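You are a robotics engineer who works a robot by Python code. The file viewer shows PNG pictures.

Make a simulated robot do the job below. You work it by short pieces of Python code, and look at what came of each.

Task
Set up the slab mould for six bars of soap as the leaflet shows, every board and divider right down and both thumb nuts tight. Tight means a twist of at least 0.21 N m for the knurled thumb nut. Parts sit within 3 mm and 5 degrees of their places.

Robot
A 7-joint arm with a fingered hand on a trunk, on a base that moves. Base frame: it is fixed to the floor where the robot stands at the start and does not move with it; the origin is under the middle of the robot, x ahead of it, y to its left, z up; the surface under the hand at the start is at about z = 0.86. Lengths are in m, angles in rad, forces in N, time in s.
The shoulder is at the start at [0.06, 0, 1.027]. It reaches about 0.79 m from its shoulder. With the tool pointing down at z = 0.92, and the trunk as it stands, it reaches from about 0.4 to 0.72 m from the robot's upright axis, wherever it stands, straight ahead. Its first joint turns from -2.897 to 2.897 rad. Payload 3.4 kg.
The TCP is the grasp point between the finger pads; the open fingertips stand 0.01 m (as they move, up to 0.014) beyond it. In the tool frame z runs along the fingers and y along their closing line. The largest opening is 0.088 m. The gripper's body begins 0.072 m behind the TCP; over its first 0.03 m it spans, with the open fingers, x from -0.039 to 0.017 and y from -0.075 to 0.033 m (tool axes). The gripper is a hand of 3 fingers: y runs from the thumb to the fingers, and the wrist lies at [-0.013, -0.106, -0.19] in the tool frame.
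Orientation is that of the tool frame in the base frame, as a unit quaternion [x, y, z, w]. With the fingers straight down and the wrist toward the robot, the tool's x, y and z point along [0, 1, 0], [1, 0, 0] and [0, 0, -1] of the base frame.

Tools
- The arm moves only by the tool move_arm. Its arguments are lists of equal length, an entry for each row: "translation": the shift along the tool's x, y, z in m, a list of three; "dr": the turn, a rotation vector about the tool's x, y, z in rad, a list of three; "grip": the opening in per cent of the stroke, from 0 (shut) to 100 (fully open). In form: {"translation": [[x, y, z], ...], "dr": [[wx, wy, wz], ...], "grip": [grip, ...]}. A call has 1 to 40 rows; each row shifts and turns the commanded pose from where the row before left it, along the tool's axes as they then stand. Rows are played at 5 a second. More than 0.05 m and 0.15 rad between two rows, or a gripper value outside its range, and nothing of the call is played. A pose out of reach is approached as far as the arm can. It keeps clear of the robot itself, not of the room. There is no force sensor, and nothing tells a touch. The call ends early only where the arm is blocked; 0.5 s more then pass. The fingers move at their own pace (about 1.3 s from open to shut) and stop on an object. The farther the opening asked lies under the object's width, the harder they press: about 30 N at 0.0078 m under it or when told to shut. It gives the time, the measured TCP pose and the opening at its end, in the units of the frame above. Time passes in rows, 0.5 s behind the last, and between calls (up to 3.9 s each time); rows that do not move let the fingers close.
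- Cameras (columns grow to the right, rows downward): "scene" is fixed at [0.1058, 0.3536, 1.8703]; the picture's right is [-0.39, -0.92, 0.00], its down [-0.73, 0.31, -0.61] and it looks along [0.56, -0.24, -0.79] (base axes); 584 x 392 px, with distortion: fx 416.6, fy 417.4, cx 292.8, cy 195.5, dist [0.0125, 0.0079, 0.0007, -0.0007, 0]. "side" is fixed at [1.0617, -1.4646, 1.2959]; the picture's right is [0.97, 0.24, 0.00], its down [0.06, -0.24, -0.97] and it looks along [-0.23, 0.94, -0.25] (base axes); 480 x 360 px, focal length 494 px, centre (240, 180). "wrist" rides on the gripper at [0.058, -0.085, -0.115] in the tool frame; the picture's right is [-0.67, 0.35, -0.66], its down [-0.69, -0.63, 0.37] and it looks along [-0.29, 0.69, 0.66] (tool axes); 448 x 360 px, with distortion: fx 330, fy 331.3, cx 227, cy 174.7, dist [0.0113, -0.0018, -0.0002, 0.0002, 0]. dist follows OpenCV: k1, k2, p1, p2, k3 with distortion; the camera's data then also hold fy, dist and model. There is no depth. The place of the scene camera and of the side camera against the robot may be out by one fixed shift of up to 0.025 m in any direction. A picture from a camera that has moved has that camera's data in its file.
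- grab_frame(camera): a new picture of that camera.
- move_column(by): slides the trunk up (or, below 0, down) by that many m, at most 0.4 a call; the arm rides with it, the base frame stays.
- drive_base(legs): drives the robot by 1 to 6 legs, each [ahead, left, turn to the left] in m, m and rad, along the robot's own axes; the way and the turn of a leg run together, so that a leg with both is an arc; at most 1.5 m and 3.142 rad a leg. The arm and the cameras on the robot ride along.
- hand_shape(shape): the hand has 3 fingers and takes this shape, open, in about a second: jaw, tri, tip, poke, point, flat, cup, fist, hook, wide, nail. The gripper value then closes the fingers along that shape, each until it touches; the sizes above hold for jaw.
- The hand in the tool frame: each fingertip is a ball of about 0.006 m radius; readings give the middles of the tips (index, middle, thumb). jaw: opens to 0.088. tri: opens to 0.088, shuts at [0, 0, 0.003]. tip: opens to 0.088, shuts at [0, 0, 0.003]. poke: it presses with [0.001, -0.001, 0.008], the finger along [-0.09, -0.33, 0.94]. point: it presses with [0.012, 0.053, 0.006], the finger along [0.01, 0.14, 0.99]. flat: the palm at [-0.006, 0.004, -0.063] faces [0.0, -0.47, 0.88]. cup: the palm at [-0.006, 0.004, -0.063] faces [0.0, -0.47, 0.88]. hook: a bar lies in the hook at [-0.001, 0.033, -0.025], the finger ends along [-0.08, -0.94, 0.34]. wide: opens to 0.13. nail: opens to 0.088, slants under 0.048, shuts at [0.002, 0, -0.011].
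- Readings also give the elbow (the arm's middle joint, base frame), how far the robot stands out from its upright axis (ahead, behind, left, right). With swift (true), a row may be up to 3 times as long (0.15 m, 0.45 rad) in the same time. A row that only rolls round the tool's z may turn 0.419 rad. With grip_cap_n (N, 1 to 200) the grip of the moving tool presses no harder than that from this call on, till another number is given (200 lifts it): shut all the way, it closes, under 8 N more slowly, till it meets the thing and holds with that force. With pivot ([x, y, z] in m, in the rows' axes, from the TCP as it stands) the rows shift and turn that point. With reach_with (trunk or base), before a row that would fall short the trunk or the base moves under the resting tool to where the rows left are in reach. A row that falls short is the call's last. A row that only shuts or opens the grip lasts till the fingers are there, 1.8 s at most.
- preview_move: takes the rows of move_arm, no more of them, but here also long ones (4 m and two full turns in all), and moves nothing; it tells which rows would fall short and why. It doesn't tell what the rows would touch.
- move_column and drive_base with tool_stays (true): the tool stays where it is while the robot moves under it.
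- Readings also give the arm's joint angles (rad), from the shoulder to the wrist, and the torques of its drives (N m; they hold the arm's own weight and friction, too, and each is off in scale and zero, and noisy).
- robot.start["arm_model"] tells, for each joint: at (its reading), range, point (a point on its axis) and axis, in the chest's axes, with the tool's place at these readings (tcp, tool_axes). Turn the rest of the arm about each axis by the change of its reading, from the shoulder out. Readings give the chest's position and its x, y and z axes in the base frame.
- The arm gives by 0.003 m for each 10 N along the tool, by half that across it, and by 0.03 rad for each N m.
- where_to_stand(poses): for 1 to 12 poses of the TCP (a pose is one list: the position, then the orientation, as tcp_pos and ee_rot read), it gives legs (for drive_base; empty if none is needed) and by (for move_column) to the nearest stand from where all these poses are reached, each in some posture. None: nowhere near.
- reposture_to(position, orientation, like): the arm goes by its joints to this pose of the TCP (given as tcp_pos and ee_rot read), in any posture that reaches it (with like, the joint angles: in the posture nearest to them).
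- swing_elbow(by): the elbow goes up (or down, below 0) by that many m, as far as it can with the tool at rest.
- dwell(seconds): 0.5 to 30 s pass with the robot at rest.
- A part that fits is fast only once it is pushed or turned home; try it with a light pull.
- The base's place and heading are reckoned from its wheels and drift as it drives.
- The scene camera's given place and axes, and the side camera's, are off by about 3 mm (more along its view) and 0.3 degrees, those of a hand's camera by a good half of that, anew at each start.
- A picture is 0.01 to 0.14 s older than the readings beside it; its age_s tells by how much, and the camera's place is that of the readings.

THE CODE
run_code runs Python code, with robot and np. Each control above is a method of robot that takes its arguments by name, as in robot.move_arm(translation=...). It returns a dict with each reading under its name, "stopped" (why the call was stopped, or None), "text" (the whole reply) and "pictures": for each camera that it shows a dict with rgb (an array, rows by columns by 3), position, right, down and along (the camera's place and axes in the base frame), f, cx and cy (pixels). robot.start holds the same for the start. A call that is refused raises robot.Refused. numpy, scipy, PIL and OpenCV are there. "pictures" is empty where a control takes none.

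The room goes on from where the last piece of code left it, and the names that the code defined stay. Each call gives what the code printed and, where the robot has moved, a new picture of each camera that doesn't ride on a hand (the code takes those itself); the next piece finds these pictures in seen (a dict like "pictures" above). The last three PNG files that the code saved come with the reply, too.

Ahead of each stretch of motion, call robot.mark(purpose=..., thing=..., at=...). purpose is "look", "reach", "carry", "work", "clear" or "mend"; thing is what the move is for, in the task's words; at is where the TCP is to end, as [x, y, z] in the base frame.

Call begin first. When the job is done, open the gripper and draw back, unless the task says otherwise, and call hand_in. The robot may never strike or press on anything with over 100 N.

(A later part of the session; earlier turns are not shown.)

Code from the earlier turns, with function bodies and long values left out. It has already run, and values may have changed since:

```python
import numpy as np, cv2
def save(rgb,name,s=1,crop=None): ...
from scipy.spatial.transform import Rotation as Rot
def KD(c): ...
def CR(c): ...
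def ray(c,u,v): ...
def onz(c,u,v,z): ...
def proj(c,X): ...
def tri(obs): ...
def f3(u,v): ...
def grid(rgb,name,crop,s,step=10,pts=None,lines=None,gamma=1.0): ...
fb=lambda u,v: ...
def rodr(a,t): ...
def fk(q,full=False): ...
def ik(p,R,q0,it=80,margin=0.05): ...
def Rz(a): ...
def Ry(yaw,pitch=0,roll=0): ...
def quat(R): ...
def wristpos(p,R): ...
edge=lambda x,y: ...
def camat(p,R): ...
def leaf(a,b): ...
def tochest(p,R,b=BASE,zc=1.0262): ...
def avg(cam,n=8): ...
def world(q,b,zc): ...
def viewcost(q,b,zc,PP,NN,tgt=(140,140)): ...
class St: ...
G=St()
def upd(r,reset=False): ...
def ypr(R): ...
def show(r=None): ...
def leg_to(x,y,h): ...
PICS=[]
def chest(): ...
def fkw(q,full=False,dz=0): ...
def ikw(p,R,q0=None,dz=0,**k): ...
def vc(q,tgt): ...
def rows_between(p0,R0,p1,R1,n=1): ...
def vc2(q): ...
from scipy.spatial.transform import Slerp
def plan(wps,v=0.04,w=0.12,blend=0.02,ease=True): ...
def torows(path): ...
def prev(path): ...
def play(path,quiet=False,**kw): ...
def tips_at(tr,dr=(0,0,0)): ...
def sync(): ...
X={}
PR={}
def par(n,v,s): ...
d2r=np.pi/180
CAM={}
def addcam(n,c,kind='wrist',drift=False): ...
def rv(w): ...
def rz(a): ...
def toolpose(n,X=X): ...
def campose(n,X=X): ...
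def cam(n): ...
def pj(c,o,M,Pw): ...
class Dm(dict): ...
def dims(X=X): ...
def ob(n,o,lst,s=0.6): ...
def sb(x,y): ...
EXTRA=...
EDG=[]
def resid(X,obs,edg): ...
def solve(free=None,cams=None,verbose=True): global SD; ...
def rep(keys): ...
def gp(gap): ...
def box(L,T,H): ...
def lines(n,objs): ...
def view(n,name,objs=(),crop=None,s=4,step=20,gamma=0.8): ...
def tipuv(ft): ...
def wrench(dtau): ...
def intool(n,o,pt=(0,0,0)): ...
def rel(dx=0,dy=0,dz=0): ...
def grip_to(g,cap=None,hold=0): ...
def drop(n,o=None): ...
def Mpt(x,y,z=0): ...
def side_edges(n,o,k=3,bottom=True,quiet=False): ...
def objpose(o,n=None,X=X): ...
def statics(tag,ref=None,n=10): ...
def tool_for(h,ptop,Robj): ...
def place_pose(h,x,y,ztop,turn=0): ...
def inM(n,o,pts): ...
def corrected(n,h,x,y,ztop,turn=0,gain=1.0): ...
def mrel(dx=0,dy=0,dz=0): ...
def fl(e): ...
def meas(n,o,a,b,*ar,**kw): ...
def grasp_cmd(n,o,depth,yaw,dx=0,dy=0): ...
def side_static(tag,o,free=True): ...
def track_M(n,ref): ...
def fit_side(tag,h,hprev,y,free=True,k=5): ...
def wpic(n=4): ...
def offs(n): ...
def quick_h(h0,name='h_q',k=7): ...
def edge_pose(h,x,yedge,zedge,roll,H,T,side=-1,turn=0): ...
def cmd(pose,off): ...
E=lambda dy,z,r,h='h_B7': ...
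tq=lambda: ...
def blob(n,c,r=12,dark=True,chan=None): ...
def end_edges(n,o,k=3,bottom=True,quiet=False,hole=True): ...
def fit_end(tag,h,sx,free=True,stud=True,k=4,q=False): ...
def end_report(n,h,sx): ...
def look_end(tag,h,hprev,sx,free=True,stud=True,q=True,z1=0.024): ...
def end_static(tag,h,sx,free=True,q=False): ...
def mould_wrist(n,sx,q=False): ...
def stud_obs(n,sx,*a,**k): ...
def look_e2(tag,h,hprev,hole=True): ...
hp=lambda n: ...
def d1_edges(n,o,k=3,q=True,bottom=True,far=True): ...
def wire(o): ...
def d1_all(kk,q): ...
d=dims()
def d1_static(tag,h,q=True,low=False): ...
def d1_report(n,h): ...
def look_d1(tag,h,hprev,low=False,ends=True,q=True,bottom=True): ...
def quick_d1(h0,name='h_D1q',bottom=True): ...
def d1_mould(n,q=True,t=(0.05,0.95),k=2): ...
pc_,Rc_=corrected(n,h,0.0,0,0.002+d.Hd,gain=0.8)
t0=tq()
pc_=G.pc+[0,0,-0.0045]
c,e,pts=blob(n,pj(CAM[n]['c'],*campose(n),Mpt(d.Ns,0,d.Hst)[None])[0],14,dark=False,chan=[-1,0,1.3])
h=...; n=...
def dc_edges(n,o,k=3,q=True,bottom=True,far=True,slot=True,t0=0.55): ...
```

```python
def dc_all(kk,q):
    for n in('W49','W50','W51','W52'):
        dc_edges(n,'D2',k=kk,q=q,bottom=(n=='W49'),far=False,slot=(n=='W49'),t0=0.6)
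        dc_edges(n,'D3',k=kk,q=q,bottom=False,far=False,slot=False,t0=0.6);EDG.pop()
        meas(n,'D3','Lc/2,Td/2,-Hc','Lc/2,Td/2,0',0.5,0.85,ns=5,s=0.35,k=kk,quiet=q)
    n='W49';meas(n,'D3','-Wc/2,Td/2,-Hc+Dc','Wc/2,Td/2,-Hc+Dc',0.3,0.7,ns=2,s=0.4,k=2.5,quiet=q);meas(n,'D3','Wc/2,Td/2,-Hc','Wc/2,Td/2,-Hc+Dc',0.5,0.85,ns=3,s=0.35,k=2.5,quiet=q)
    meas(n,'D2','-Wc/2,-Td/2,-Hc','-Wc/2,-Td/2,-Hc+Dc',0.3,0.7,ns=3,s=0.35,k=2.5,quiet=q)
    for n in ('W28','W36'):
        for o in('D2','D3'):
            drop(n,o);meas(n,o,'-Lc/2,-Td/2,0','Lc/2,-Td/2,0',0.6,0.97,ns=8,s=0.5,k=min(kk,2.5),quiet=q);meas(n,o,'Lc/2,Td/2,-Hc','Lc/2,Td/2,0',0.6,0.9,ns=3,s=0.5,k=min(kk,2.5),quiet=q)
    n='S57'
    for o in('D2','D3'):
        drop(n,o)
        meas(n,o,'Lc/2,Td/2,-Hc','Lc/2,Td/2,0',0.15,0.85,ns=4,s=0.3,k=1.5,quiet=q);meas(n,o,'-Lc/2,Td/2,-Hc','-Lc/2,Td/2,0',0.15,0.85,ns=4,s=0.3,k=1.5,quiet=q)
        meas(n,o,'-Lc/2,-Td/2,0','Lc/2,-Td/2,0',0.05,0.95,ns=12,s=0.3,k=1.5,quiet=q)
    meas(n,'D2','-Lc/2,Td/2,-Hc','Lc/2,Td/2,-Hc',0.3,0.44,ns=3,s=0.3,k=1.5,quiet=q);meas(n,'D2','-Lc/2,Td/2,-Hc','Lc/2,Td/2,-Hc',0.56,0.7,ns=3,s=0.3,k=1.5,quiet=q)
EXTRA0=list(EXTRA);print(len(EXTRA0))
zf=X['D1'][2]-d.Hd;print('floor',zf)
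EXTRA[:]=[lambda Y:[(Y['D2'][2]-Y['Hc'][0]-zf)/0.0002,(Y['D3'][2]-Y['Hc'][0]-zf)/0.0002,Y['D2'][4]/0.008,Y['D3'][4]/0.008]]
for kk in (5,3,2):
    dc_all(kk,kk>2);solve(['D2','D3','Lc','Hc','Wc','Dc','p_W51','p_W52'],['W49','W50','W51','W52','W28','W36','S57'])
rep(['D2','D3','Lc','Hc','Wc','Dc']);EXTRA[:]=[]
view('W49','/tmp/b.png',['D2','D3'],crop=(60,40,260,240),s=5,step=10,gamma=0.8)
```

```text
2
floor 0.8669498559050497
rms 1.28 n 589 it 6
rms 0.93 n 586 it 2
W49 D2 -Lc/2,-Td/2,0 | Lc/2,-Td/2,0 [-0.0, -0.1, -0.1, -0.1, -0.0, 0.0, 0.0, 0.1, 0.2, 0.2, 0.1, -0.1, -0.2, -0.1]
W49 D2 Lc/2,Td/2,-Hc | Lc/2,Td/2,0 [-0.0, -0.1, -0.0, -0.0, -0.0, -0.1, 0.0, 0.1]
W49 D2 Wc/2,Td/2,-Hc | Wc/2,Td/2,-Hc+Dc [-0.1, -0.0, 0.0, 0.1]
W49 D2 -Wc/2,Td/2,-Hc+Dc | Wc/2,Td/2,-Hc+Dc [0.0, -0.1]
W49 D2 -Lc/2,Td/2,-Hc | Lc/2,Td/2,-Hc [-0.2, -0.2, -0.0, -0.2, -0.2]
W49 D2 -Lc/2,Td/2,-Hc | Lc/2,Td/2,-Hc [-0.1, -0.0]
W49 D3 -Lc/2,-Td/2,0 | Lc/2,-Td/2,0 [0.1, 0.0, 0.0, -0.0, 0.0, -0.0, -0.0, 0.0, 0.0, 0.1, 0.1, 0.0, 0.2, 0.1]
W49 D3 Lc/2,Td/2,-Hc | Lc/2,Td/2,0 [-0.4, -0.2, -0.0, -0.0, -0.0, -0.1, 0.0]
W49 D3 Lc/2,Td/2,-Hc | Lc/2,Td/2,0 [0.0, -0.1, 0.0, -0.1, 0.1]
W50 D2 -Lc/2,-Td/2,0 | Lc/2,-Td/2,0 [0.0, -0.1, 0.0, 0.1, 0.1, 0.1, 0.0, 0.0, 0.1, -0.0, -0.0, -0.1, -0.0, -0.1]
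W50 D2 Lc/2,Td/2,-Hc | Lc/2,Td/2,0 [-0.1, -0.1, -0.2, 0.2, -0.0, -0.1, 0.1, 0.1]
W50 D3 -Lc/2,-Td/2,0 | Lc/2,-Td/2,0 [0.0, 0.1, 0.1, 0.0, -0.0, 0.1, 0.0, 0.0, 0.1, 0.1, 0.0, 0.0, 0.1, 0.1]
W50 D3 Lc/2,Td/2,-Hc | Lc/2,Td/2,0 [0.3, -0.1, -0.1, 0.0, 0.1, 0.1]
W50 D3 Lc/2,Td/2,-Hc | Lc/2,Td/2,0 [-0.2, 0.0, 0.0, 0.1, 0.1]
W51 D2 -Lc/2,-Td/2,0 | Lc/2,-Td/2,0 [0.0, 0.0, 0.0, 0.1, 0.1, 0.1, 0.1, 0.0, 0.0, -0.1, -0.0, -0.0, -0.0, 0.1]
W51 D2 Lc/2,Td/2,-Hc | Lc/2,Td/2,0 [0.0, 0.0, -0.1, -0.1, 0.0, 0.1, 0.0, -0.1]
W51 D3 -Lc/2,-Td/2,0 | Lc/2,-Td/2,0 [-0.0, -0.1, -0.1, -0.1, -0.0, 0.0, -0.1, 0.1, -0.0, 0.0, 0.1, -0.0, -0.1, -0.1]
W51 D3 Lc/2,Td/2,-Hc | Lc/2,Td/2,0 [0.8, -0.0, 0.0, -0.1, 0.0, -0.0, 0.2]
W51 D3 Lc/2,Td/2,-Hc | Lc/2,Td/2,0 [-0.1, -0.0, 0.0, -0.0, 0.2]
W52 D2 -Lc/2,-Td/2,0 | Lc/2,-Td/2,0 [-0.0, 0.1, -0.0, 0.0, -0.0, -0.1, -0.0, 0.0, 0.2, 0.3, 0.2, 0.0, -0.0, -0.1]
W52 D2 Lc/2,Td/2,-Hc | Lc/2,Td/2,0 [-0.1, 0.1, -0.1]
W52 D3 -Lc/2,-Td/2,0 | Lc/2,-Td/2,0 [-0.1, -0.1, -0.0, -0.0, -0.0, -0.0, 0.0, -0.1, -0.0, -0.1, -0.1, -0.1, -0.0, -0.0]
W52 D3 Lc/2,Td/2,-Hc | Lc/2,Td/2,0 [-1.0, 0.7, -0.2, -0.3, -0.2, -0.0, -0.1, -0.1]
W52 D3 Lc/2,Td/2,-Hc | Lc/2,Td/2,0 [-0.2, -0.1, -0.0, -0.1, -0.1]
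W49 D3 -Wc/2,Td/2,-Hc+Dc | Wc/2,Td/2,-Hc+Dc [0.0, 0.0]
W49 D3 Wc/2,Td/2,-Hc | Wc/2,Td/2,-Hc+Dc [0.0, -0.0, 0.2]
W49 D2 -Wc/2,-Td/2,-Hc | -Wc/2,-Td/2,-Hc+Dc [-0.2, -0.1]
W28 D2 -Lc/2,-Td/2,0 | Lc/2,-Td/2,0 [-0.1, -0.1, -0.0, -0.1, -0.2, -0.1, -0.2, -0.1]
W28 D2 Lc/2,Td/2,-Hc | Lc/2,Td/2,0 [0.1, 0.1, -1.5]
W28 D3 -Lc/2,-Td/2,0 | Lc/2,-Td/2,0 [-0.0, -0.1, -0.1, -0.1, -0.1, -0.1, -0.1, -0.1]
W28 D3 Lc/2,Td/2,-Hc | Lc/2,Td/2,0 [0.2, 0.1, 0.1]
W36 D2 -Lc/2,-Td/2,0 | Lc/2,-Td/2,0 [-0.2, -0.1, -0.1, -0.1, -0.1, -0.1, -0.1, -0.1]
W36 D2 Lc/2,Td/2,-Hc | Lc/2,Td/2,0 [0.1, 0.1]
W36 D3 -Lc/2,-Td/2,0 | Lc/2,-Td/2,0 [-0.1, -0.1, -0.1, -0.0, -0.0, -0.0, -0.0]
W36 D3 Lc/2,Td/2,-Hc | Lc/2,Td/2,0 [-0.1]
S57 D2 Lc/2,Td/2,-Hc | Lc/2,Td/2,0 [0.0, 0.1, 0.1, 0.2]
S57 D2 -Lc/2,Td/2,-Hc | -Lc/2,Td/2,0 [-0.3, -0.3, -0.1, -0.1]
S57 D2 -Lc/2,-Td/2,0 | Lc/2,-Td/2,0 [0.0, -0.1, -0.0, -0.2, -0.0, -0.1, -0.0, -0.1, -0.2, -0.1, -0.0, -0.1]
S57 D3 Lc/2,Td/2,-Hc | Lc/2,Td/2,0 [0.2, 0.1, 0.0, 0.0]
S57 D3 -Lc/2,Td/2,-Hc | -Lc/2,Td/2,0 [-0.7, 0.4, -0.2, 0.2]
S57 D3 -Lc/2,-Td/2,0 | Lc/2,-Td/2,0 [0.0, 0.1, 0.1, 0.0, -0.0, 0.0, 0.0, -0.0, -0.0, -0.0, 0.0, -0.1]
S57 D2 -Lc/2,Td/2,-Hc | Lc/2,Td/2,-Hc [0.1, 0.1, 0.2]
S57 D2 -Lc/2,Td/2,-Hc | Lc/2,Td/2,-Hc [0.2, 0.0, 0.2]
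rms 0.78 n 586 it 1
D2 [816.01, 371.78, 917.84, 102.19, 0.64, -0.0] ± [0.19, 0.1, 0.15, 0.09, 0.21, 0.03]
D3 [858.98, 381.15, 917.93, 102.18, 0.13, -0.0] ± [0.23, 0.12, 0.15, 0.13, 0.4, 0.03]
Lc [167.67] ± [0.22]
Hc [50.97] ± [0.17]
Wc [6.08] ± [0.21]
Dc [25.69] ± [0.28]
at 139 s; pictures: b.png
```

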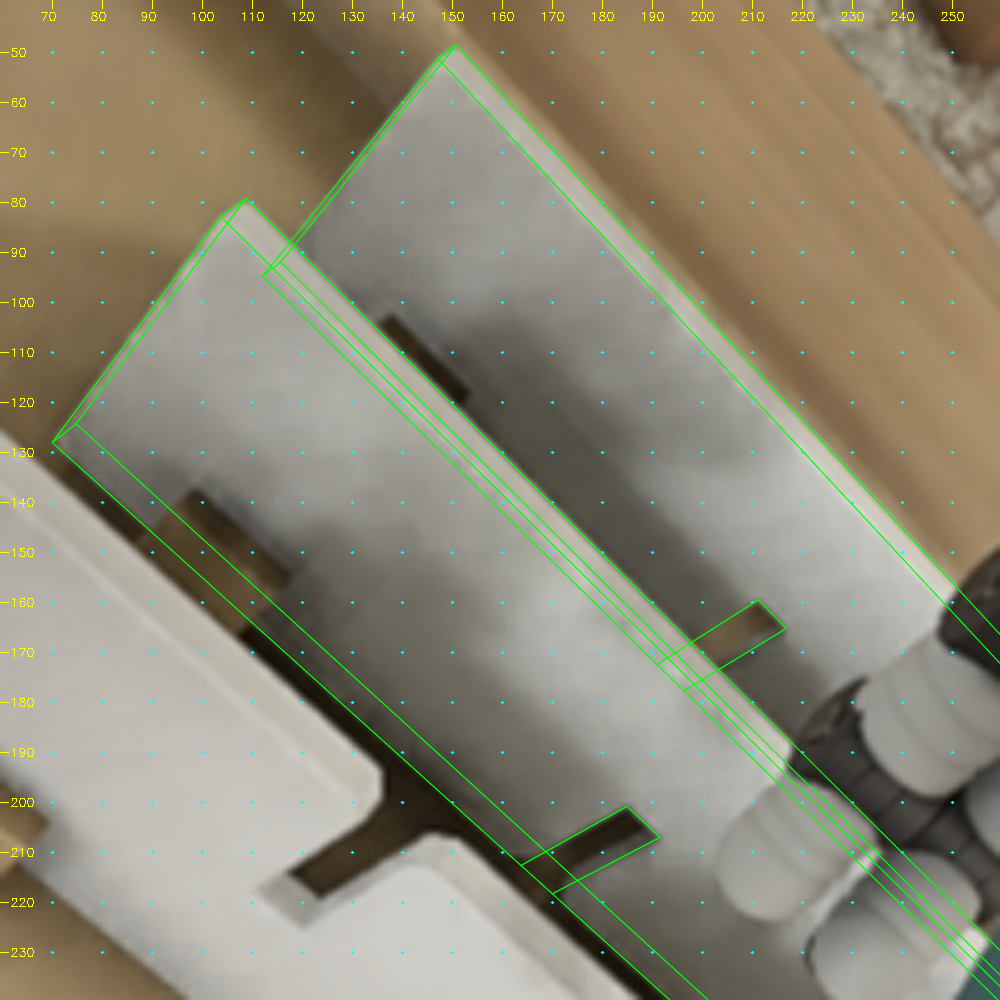

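```python
d=dims();g2=gp(0.016)
pa=G.pc+[0,0,0.003];up=pa+[0,0,0.04]
robot.mark(purpose='clear',thing='long divider',at=up.tolist())
play([(pa,G.Rc,0),(pa,G.Rc,g2)],grip_cap_n=10)
addcam('W58',wpic(4))
pD=X['D2'][:3]+[0,-0.0005,0.022];Rt2=Ry(np.degrees(X['D2'][3])-90)
path=plan([(up,G.Rc,g2,0.02),(pD+[-0.008,-0.03,0.03],Rt2,g2),(pD,Rt2,g2,0.025)],v=0.045,w=0.14)
if prev(path):
    robot.mark(purpose='reach',thing='first cross divider',at=pD.tolist())
    play(path)
    n='W59';addcam(n,wpic(6));statics('59',n)
    par('D1m',np.r_[Mpt(0,0,d.Hd-0.0036),X['M'][3],0,0],[0.001,0.001,0.0005,0.01,0.2,0.002])
    view(n,'/tmp/a.png',['D2','D3'],s=2,step=40)
    view('D59','/tmp/b.png',['D1m'],crop=(180,140,300,215),s=8,step=10)
    view('W58','/tmp/c.png',['D1m'],s=2,step=40)
```

```text
t 140.1 stop None tcp [ 0.7131 -0.0199  0.9216] err mm [ 0.9667  0.9807 -1.2351] ZYX [-2.825  -3.7389 -0.3944] roterr deg [ 0.249  -0.0644 -0.1422] gap 0.0161
  q [ 1.52   0.88   1.136  2.042 -1.829  0.415  1.103] tau [0.36, -7.56, 3.95, -3.18, -0.11, -0.27, 0.12] chest [0.1958, 0.0786, 1.1146] elbow [0.3413, -0.1006, 1.2667]
14 rows: every row is in reach
fingertips at the last pose, as now bent (base frame): [[0.829, 0.379, 0.937], [0.832, 0.365, 0.937], [0.802, 0.368, 0.938]]
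t 143.5 stop None tcp [0.817  0.3689 0.9382] err mm [ 0.9859 -2.3757 -1.642 ] ZYX [11.929  -0.1611 -0.0168] roterr deg [ 0.0172 -0.1611 -0.2651] gap 0.0156
  q [ 0.265  1.223  1.082  1.117 -1.562  0.873  0.956] tau [0.26, -12.51, 3.82, -3.19, -0.25, -0.35, 0.14] chest [0.1965, 0.0805, 1.1141] elbow [0.5078, 0.1117, 1.1879]
at 143 s; pictures: scene, side, a.png, b.png, c.png
```

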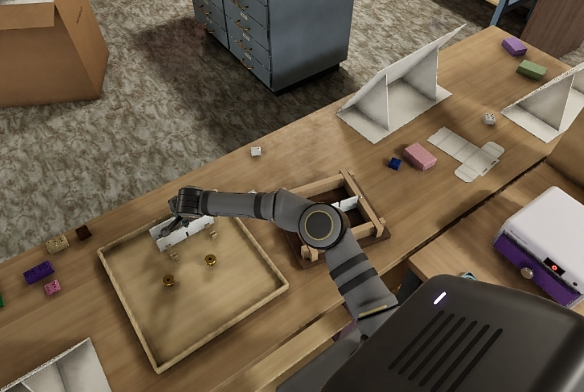

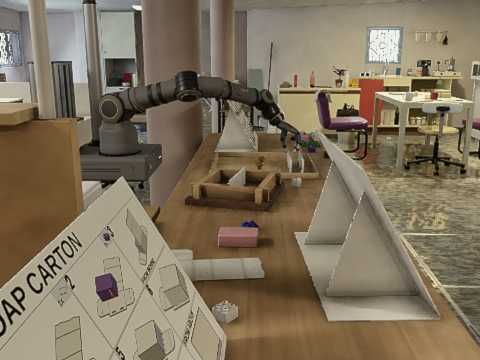

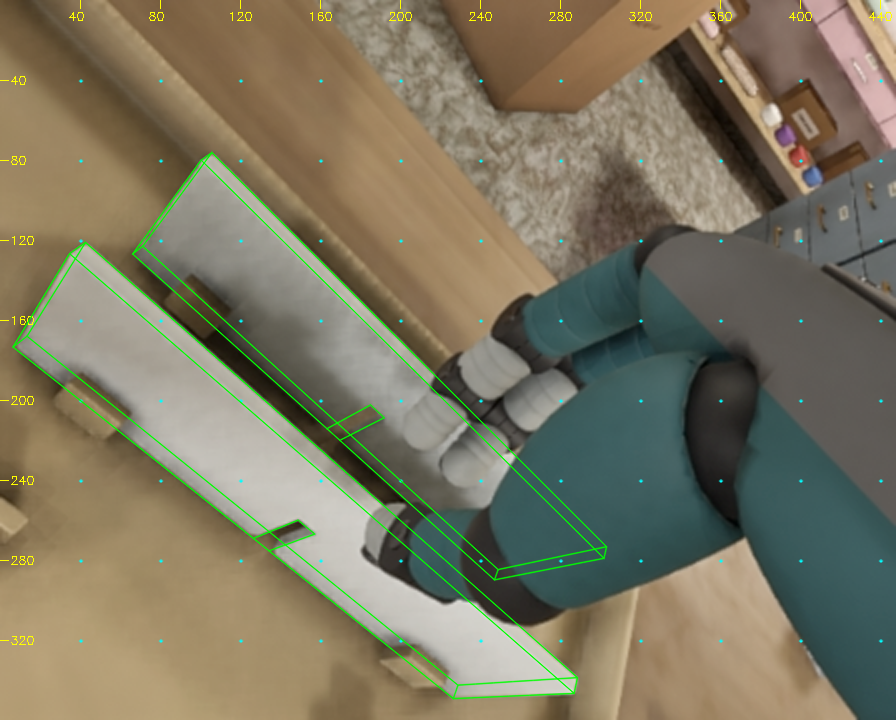

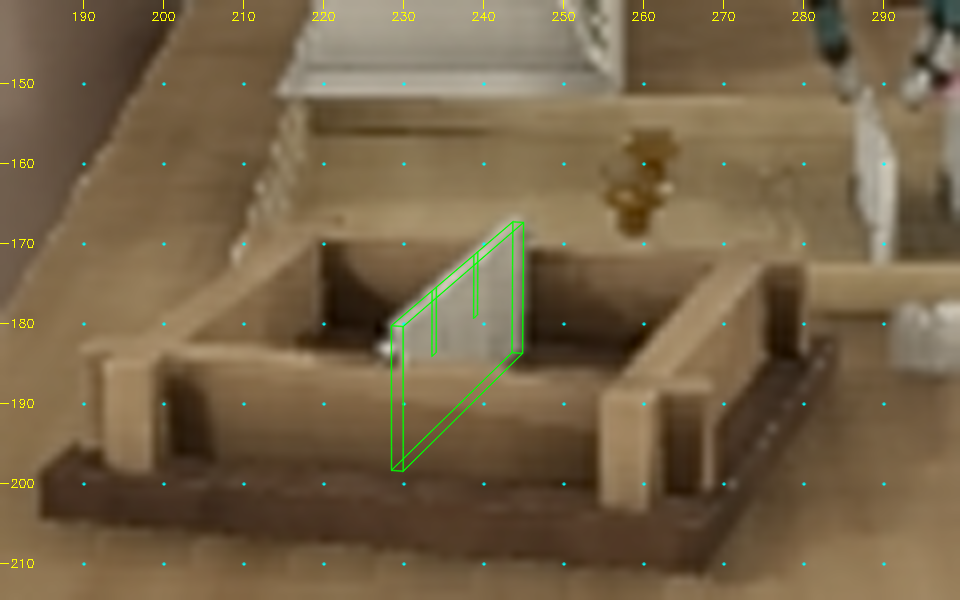

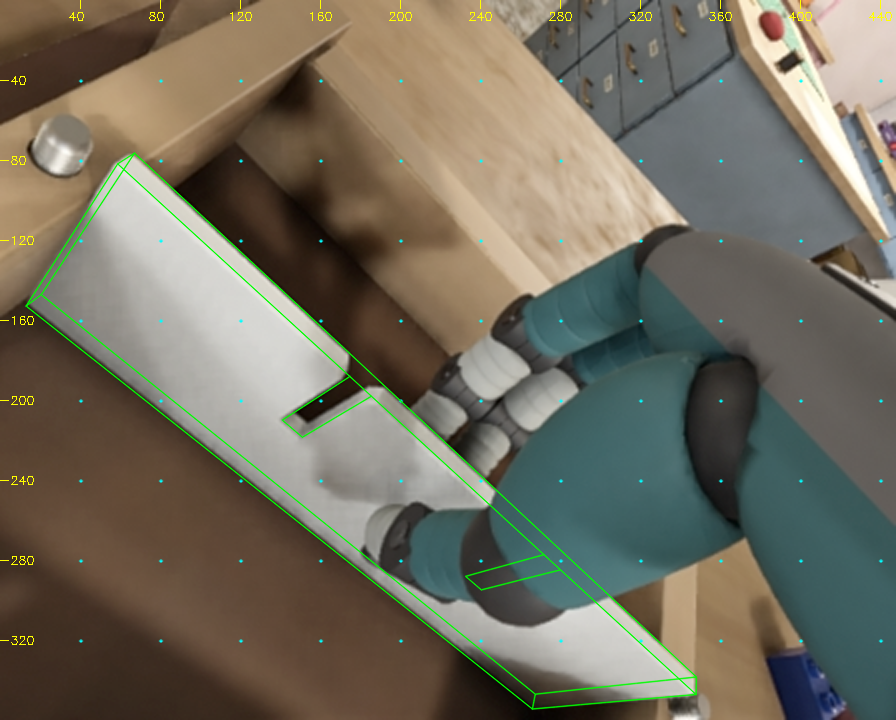

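```python
n='W59';PR['p_'+n]=(np.zeros(6),np.array([0.0012]*3+[0.1*d2r]*3))
for kk in (5,2): dc_edges(n,'D2',k=kk);dc_edges(n,'D3',k=kk,bottom=False,far=False,slot=False,t0=0.6);solve(['p_'+n,'D2','D3','Lc','Hc'],[n,'W49','W50','W51','W52','W28','W36','S57'])
rep(['p_'+n,'D2','D3','Lc','Hc']);d=dims();print(intool(n,'D2'))
pg,Rg=grasp_cmd(n,'D2',0.009,np.degrees(X['D2'][3])-90,dx=-0.021,dy=0.0003)
robot.mark(purpose='reach',thing='first cross divider',at=pg.tolist())
play(plan([(pg+[0,0,0.02],Rg),(pg,Rg)],v=0.012,blend=0.005))
n='W60';addcam(n,wpic(6));PR['p_'+n]=(np.zeros(6),np.array([0.0012]*3+[0.1*d2r]*3))
for kk in (6,3): dc_edges(n,'D2',k=kk);solve(['p_'+n],[n])
v=intool(n,'D2');print(v);rep(['p_'+n])
if abs(v[1])<3:
    p1=rel(0,v[1]+0.3,0)
    play([(p1,G.Rc,gp(0.012)),(p1,G.Rc,0)],grip_cap_n=14)
    n='W61';addcam(n,wpic(6));par('h_D2',np.r_[v[0]/1000,-0.0003,v[2]/1000,0,0,0],[0.0015,0.0015,0.0015,0.05,0.05,0.05])
    for kk in (8,4,2): dc_edges(n,'h_D2',k=kk);solve(['h_D2'],[n],kk==2)
    rep(['h_D2']);view(n,'/tmp/a.png',['h_D2'],s=2,step=40)
else: view(n,'/tmp/a.png',['D2'],s=2,step=40)
```

```text
rms 0.82 n 654 it 3
rms 0.75 n 653 it 2
p_W59 [-0.36, 0.11, 0.47, -0.03, 0.07, 0.02] ± [0.16, 0.11, 0.19, 0.08, 0.08, 0.06]
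D2 [815.98, 371.75, 917.83, 102.14, 0.45, 0.0] ± [0.17, 0.09, 0.15, 0.07, 0.19, 0.03]
D3 [859.04, 381.15, 917.91, 102.19, 0.43, -0.0] ± [0.24, 0.11, 0.16, 0.11, 0.67, 0.03]
Lc [167.73] ± [0.24]
Hc [51.09] ± [0.24]
[ 2.7842 -1.7094 21.184 ]
t 145.8 stop None tcp [0.8204 0.3532 0.9097] err mm [1.9039 0.0816 0.0508] ZYX [11.929  -0.1611 -0.0168] roterr deg [-0.1383 -0.2231 -0.3914] gap 0.0156
  q [ 0.311  1.267  1.072  1.162 -1.632  0.826  0.997] tau [0.26, -12.78, 4.14, -3.06, -0.15, -0.25, 0.13] chest [0.1958, 0.081, 1.1151] elbow [0.5078, 0.0968, 1.1779]
rms 0.46 n 39 it 3
rms 0.45 n 40 it 1
[18.2452  0.0039 -7.4614]
p_W60 [-0.56, 0.36, 0.34, 0.01, 0.06, -0.01] ± [0.06, 0.08, 0.13, 0.08, 0.07, 0.06]
t 147.3 stop None tcp [0.8216 0.3548 0.9103] err mm [2.807  1.6167 0.651 ] ZYX [11.929  -0.1611 -0.0168] roterr deg [-0.1383 -0.2231 -0.3914] gap 0.0015
  q [ 0.309  1.269  1.072  1.157 -1.63   0.826  0.991] tau [-0.44, -12.01, 4.37, -3.64, -0.12, -0.29, 0.06] chest [0.1959, 0.0811, 1.1151] elbow [0.5105, 0.102, 1.1743]
rms 0.42 n 39 it 0
h_D2 [18.23, 0.16, -7.75, 2.18, 0.01, -0.11] ± [0.14, 0.11, 0.14, 0.13, 0.17, 0.09]
at 147 s; pictures: scene, side, a.png
```

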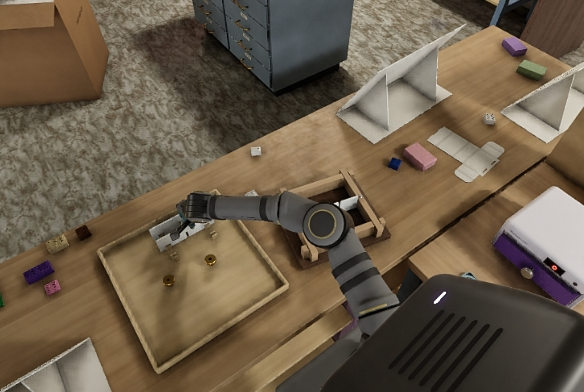

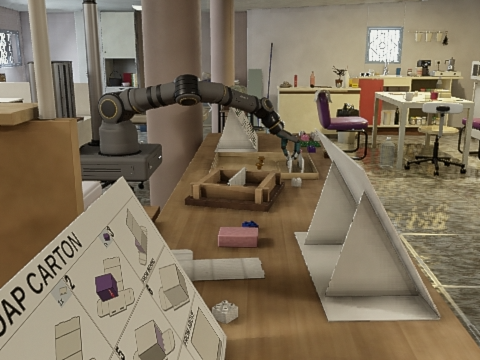

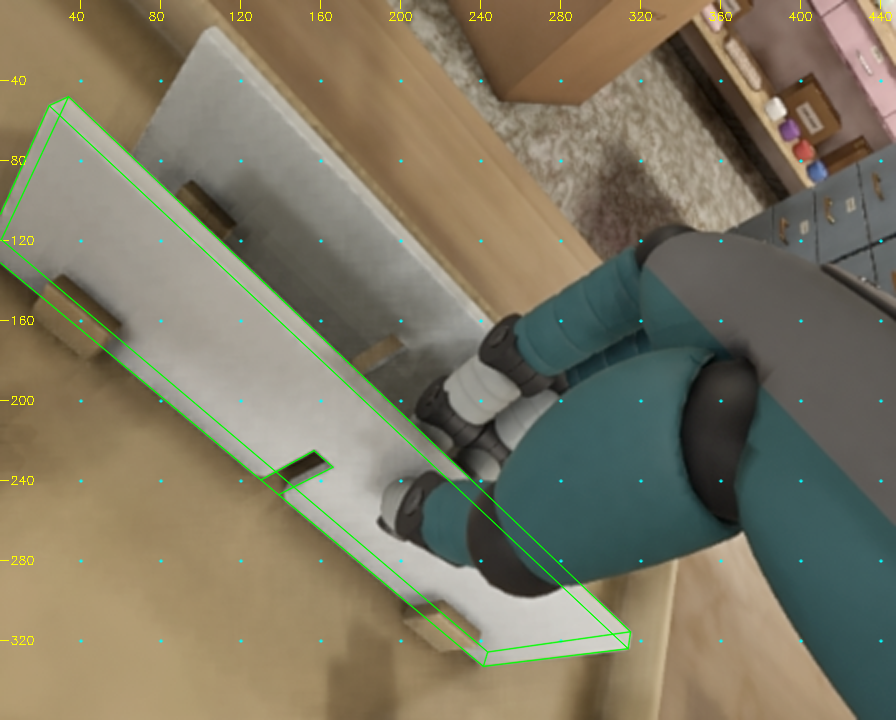

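```python
def quick_dc(h0,name):
    n='Wq';drop(n);addcam(n,wpic(3));par(name,X[h0].copy(),[0.0015,0.0015,0.0015,0.08,0.08,0.08])
    for kk in (12,6,3,2): dc_edges(n,name,k=kk);solve([name],[n],kk==2)
    dv=X[name]-X[h0];print('shift in hand',(dv[:3]*1000).round(2),np.degrees(dv[3:]).round(2));drop(n);rep([name]);return np.r_[dv[:3]*1000,np.degrees(dv[3:])]
ph,Rh=place_pose('h_D2',-d.Nd,0,0.061+d.Hc,turn=-90)
up=G.pc+[0,0,0.03]
robot.mark(purpose='carry',thing='first cross divider',at=ph.tolist())
play(plan([(up,G.Rc)],v=0.015),grip_cap_n=14)
dv=quick_dc('h_D2','h_D2a')
if abs(dv[2])<3 and np.abs(dv[3:]).max()<4:
    ph,Rh=place_pose('h_D2a',-d.Nd,0,0.061+d.Hc,turn=-90);ph=ph-[-0.0008,0.0015,0];print(ph,ypr(Rh))
    Rm=Slerp([0,1],Rot.from_matrix([G.Rc,Rh]))([0.08,0.97]).as_matrix()
    path=plan([(np.r_[G.pc[:2]+[-0.012,-0.03],1.0],Rm[0],0,0.03),(np.r_[ph[0],ph[1]+0.01,1.0],Rm[1]),(ph,Rh,0,0.02)],v=0.04,w=0.11)
    if prev(path):
        play(path,grip_cap_n=14)
        n='W62';addcam(n,wpic(8));statics('62',n);h='h_D2b';par(h,X['h_D2a'].copy(),[0.0015,0.0015,0.0015,0.05,0.05,0.05])
        for kk in (12,6,3,2): dc_edges(n,h,k=kk);solve([h],[n],kk==2)
        rep([h])
        view(n,'/tmp/a.png',[h,'D1m'],s=2,step=40)
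        view('D62','/tmp/b.png',[h],crop=(180,130,300,215),s=8,step=10)
        view('S62','/tmp/c.png',[h],crop=(260,160,400,280),s=7,step=10)
else: grid(PICS[-1]['rgb'],'/tmp/a.png',(0,0,448,360),2,step=40)
```

```text
t 148.6 stop None tcp [0.8185 0.355  0.9384] err mm [-0.293   1.8167 -1.249 ] ZYX [12.0906  0.216   0.2672] roterr deg [ 0.0599  0.2054 -0.2298] gap 0.0011
  q [ 0.321  1.216  1.103  1.161 -1.567  0.866  0.946] tau [-0.33, -12.8, 4.57, -3.85, -0.08, -0.22, 0.07] chest [0.1958, 0.0811, 1.1151] elbow [0.5091, 0.0944, 1.1898]
rms 0.41 n 45 it 0
shift in hand [-0.55  0.81  0.46] [ 0.58 -1.11  2.45]
h_D2a [17.68, 0.97, -7.29, 2.76, -1.1, 2.34] ± [0.13, 0.1, 0.13, 0.12, 0.13, 0.08]
[ 0.6937 -0.0521  0.9861] [-88.8374  -2.783    1.0411]
19 rows: every row is in reach
fingertips at the last pose, as now bent (base frame): [[0.697, -0.057, 0.982], [0.683, -0.057, 0.982], [0.693, -0.045, 0.983]]
t 152.9 stop None tcp [ 0.6941 -0.0529  0.9864] err mm [ 0.3718 -0.834   0.3296] ZYX [-88.7618  -2.8738   0.8857] roterr deg [-0.094   0.1533  0.068 ] gap 0.001
  q [ 1.002  0.693  0.918  1.724 -1.3    1.353  2.161] tau [-0.47, -8.69, 2.05, -4.75, -0.4, 0.3, 0.15] chest [0.1956, 0.0805, 1.1154] elbow [0.4011, -0.0158, 1.3007]
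rms 1.26 n 42 it 2
h_D2b [17.14, 0.76, -7.54, 4.19, -0.58, 0.91] ± [0.15, 0.12, 0.15, 0.13, 0.15, 0.11]
at 153 s; pictures: scene, side, a.png, b.png, c.png
```

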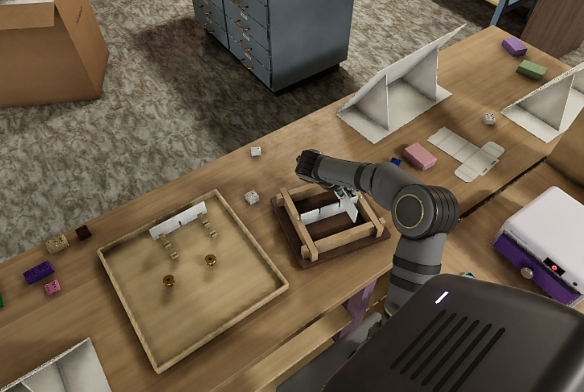

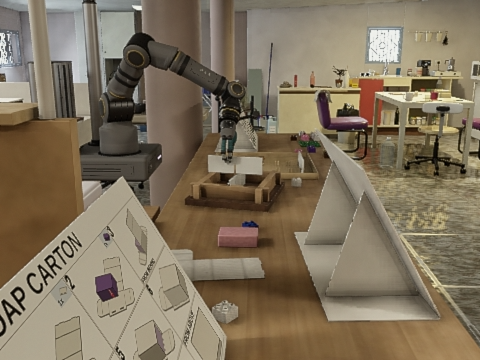

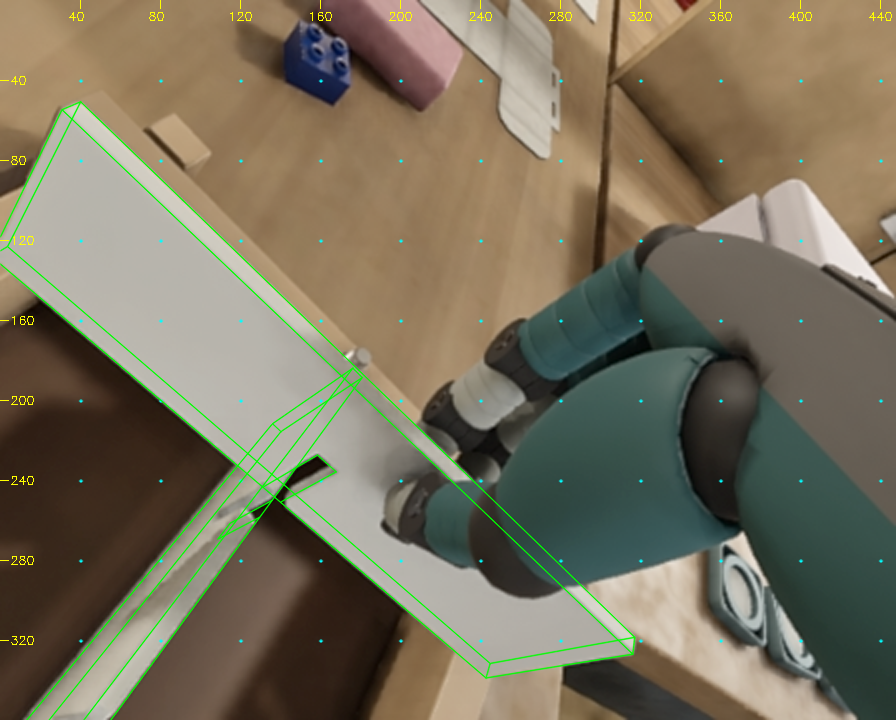

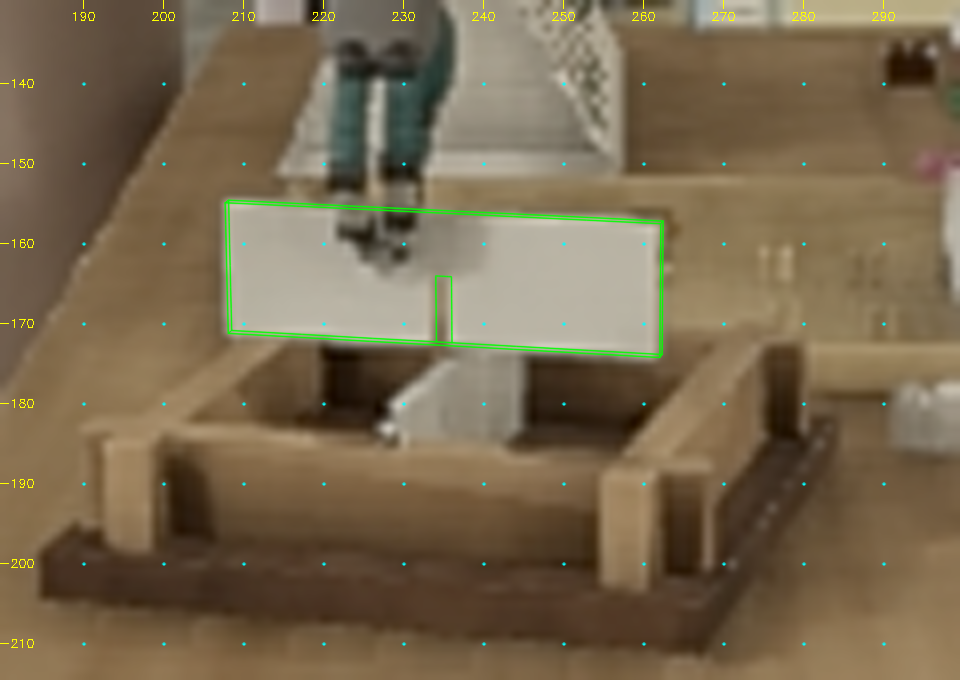

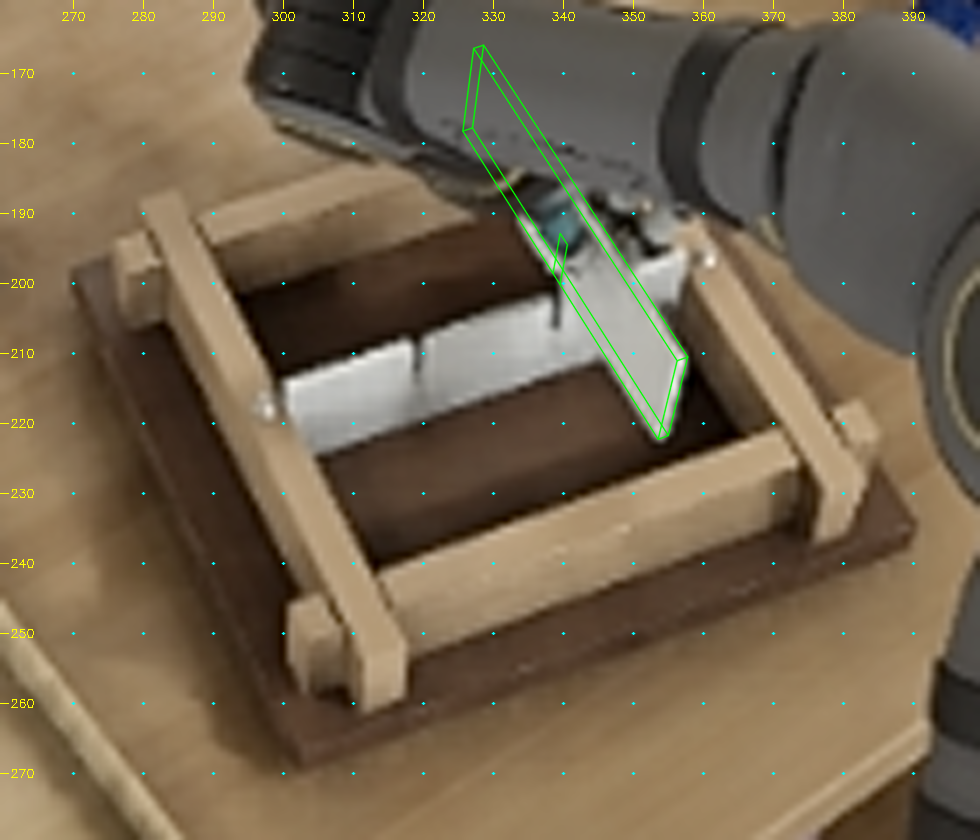

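```python
n='W62';h='h_D2b'
_w2=wire
def wire(o):
    if o=='D1m': return [('-Ld/2,Td/2,0','Ld/2,Td/2,0'),('-Ld/2,-Td/2,0','Ld/2,-Td/2,0'),('-Ld/2,-Td/2,-Hd+0.003','Ld/2,-Td/2,-Hd+0.003')]+[(f'{x}*Nd+{s}*Wd/2,-Td/2,0',f'{x}*Nd+{s}*Wd/2,-Td/2,-Dsl') for x in(-1,1) for s in(-1,1)]+[(f'{x}*Nd+{s}*Wd/2,-Td/2,0',f'{x}*Nd+{s}*Wd/2,Td/2,0') for x in(-1,1) for s in(-1,1)]
    return _w2(o)
view(n,'/tmp/a.png',['D1m'],crop=(0,200,200,360),s=6,step=20,gamma=1.0)
view(n,'/tmp/b.png',[],crop=(80,215,180,295),s=12,step=10,gamma=1.2)
dc_edges(n,h,k=2,q=False)
```

```text
W62 h_D2b -Lc/2,-Td/2,0 | Lc/2,-Td/2,0 [-0.6, -0.0, 0.2, 0.1, 0.2, 0.1, 0.1, 0.0, -0.0, 0.1, -0.0, -0.0, 0.0, -0.0]
W62 h_D2b Lc/2,Td/2,-Hc | Lc/2,Td/2,0 [1.0, 0.9, -0.5, -0.5, -0.1, -0.1]
W62 h_D2b Wc/2,Td/2,-Hc | Wc/2,Td/2,-Hc+Dc [2.1, -0.0, -0.4]
W62 h_D2b -Wc/2,Td/2,-Hc+Dc | Wc/2,Td/2,-Hc+Dc [0.7, 0.2]
W62 h_D2b -Lc/2,Td/2,-Hc | Lc/2,Td/2,-Hc [0.0, -0.1, -0.2, -0.1, -0.2]
W62 h_D2b -Lc/2,Td/2,-Hc | Lc/2,Td/2,-Hc [-0.2, -0.0, 0.2]
W62 h_D2b -Lc/2,-Td/2,0 | Lc/2,-Td/2,0 [-0.3]
W62 h_D2b -Lc/2,Td/2,-Hc | -Lc/2,Td/2,0 [-0.1, -0.2, -0.3, -0.0, 0.2, 0.0, 0.1, 0.1]
at 153 s; pictures: a.png, b.png
```

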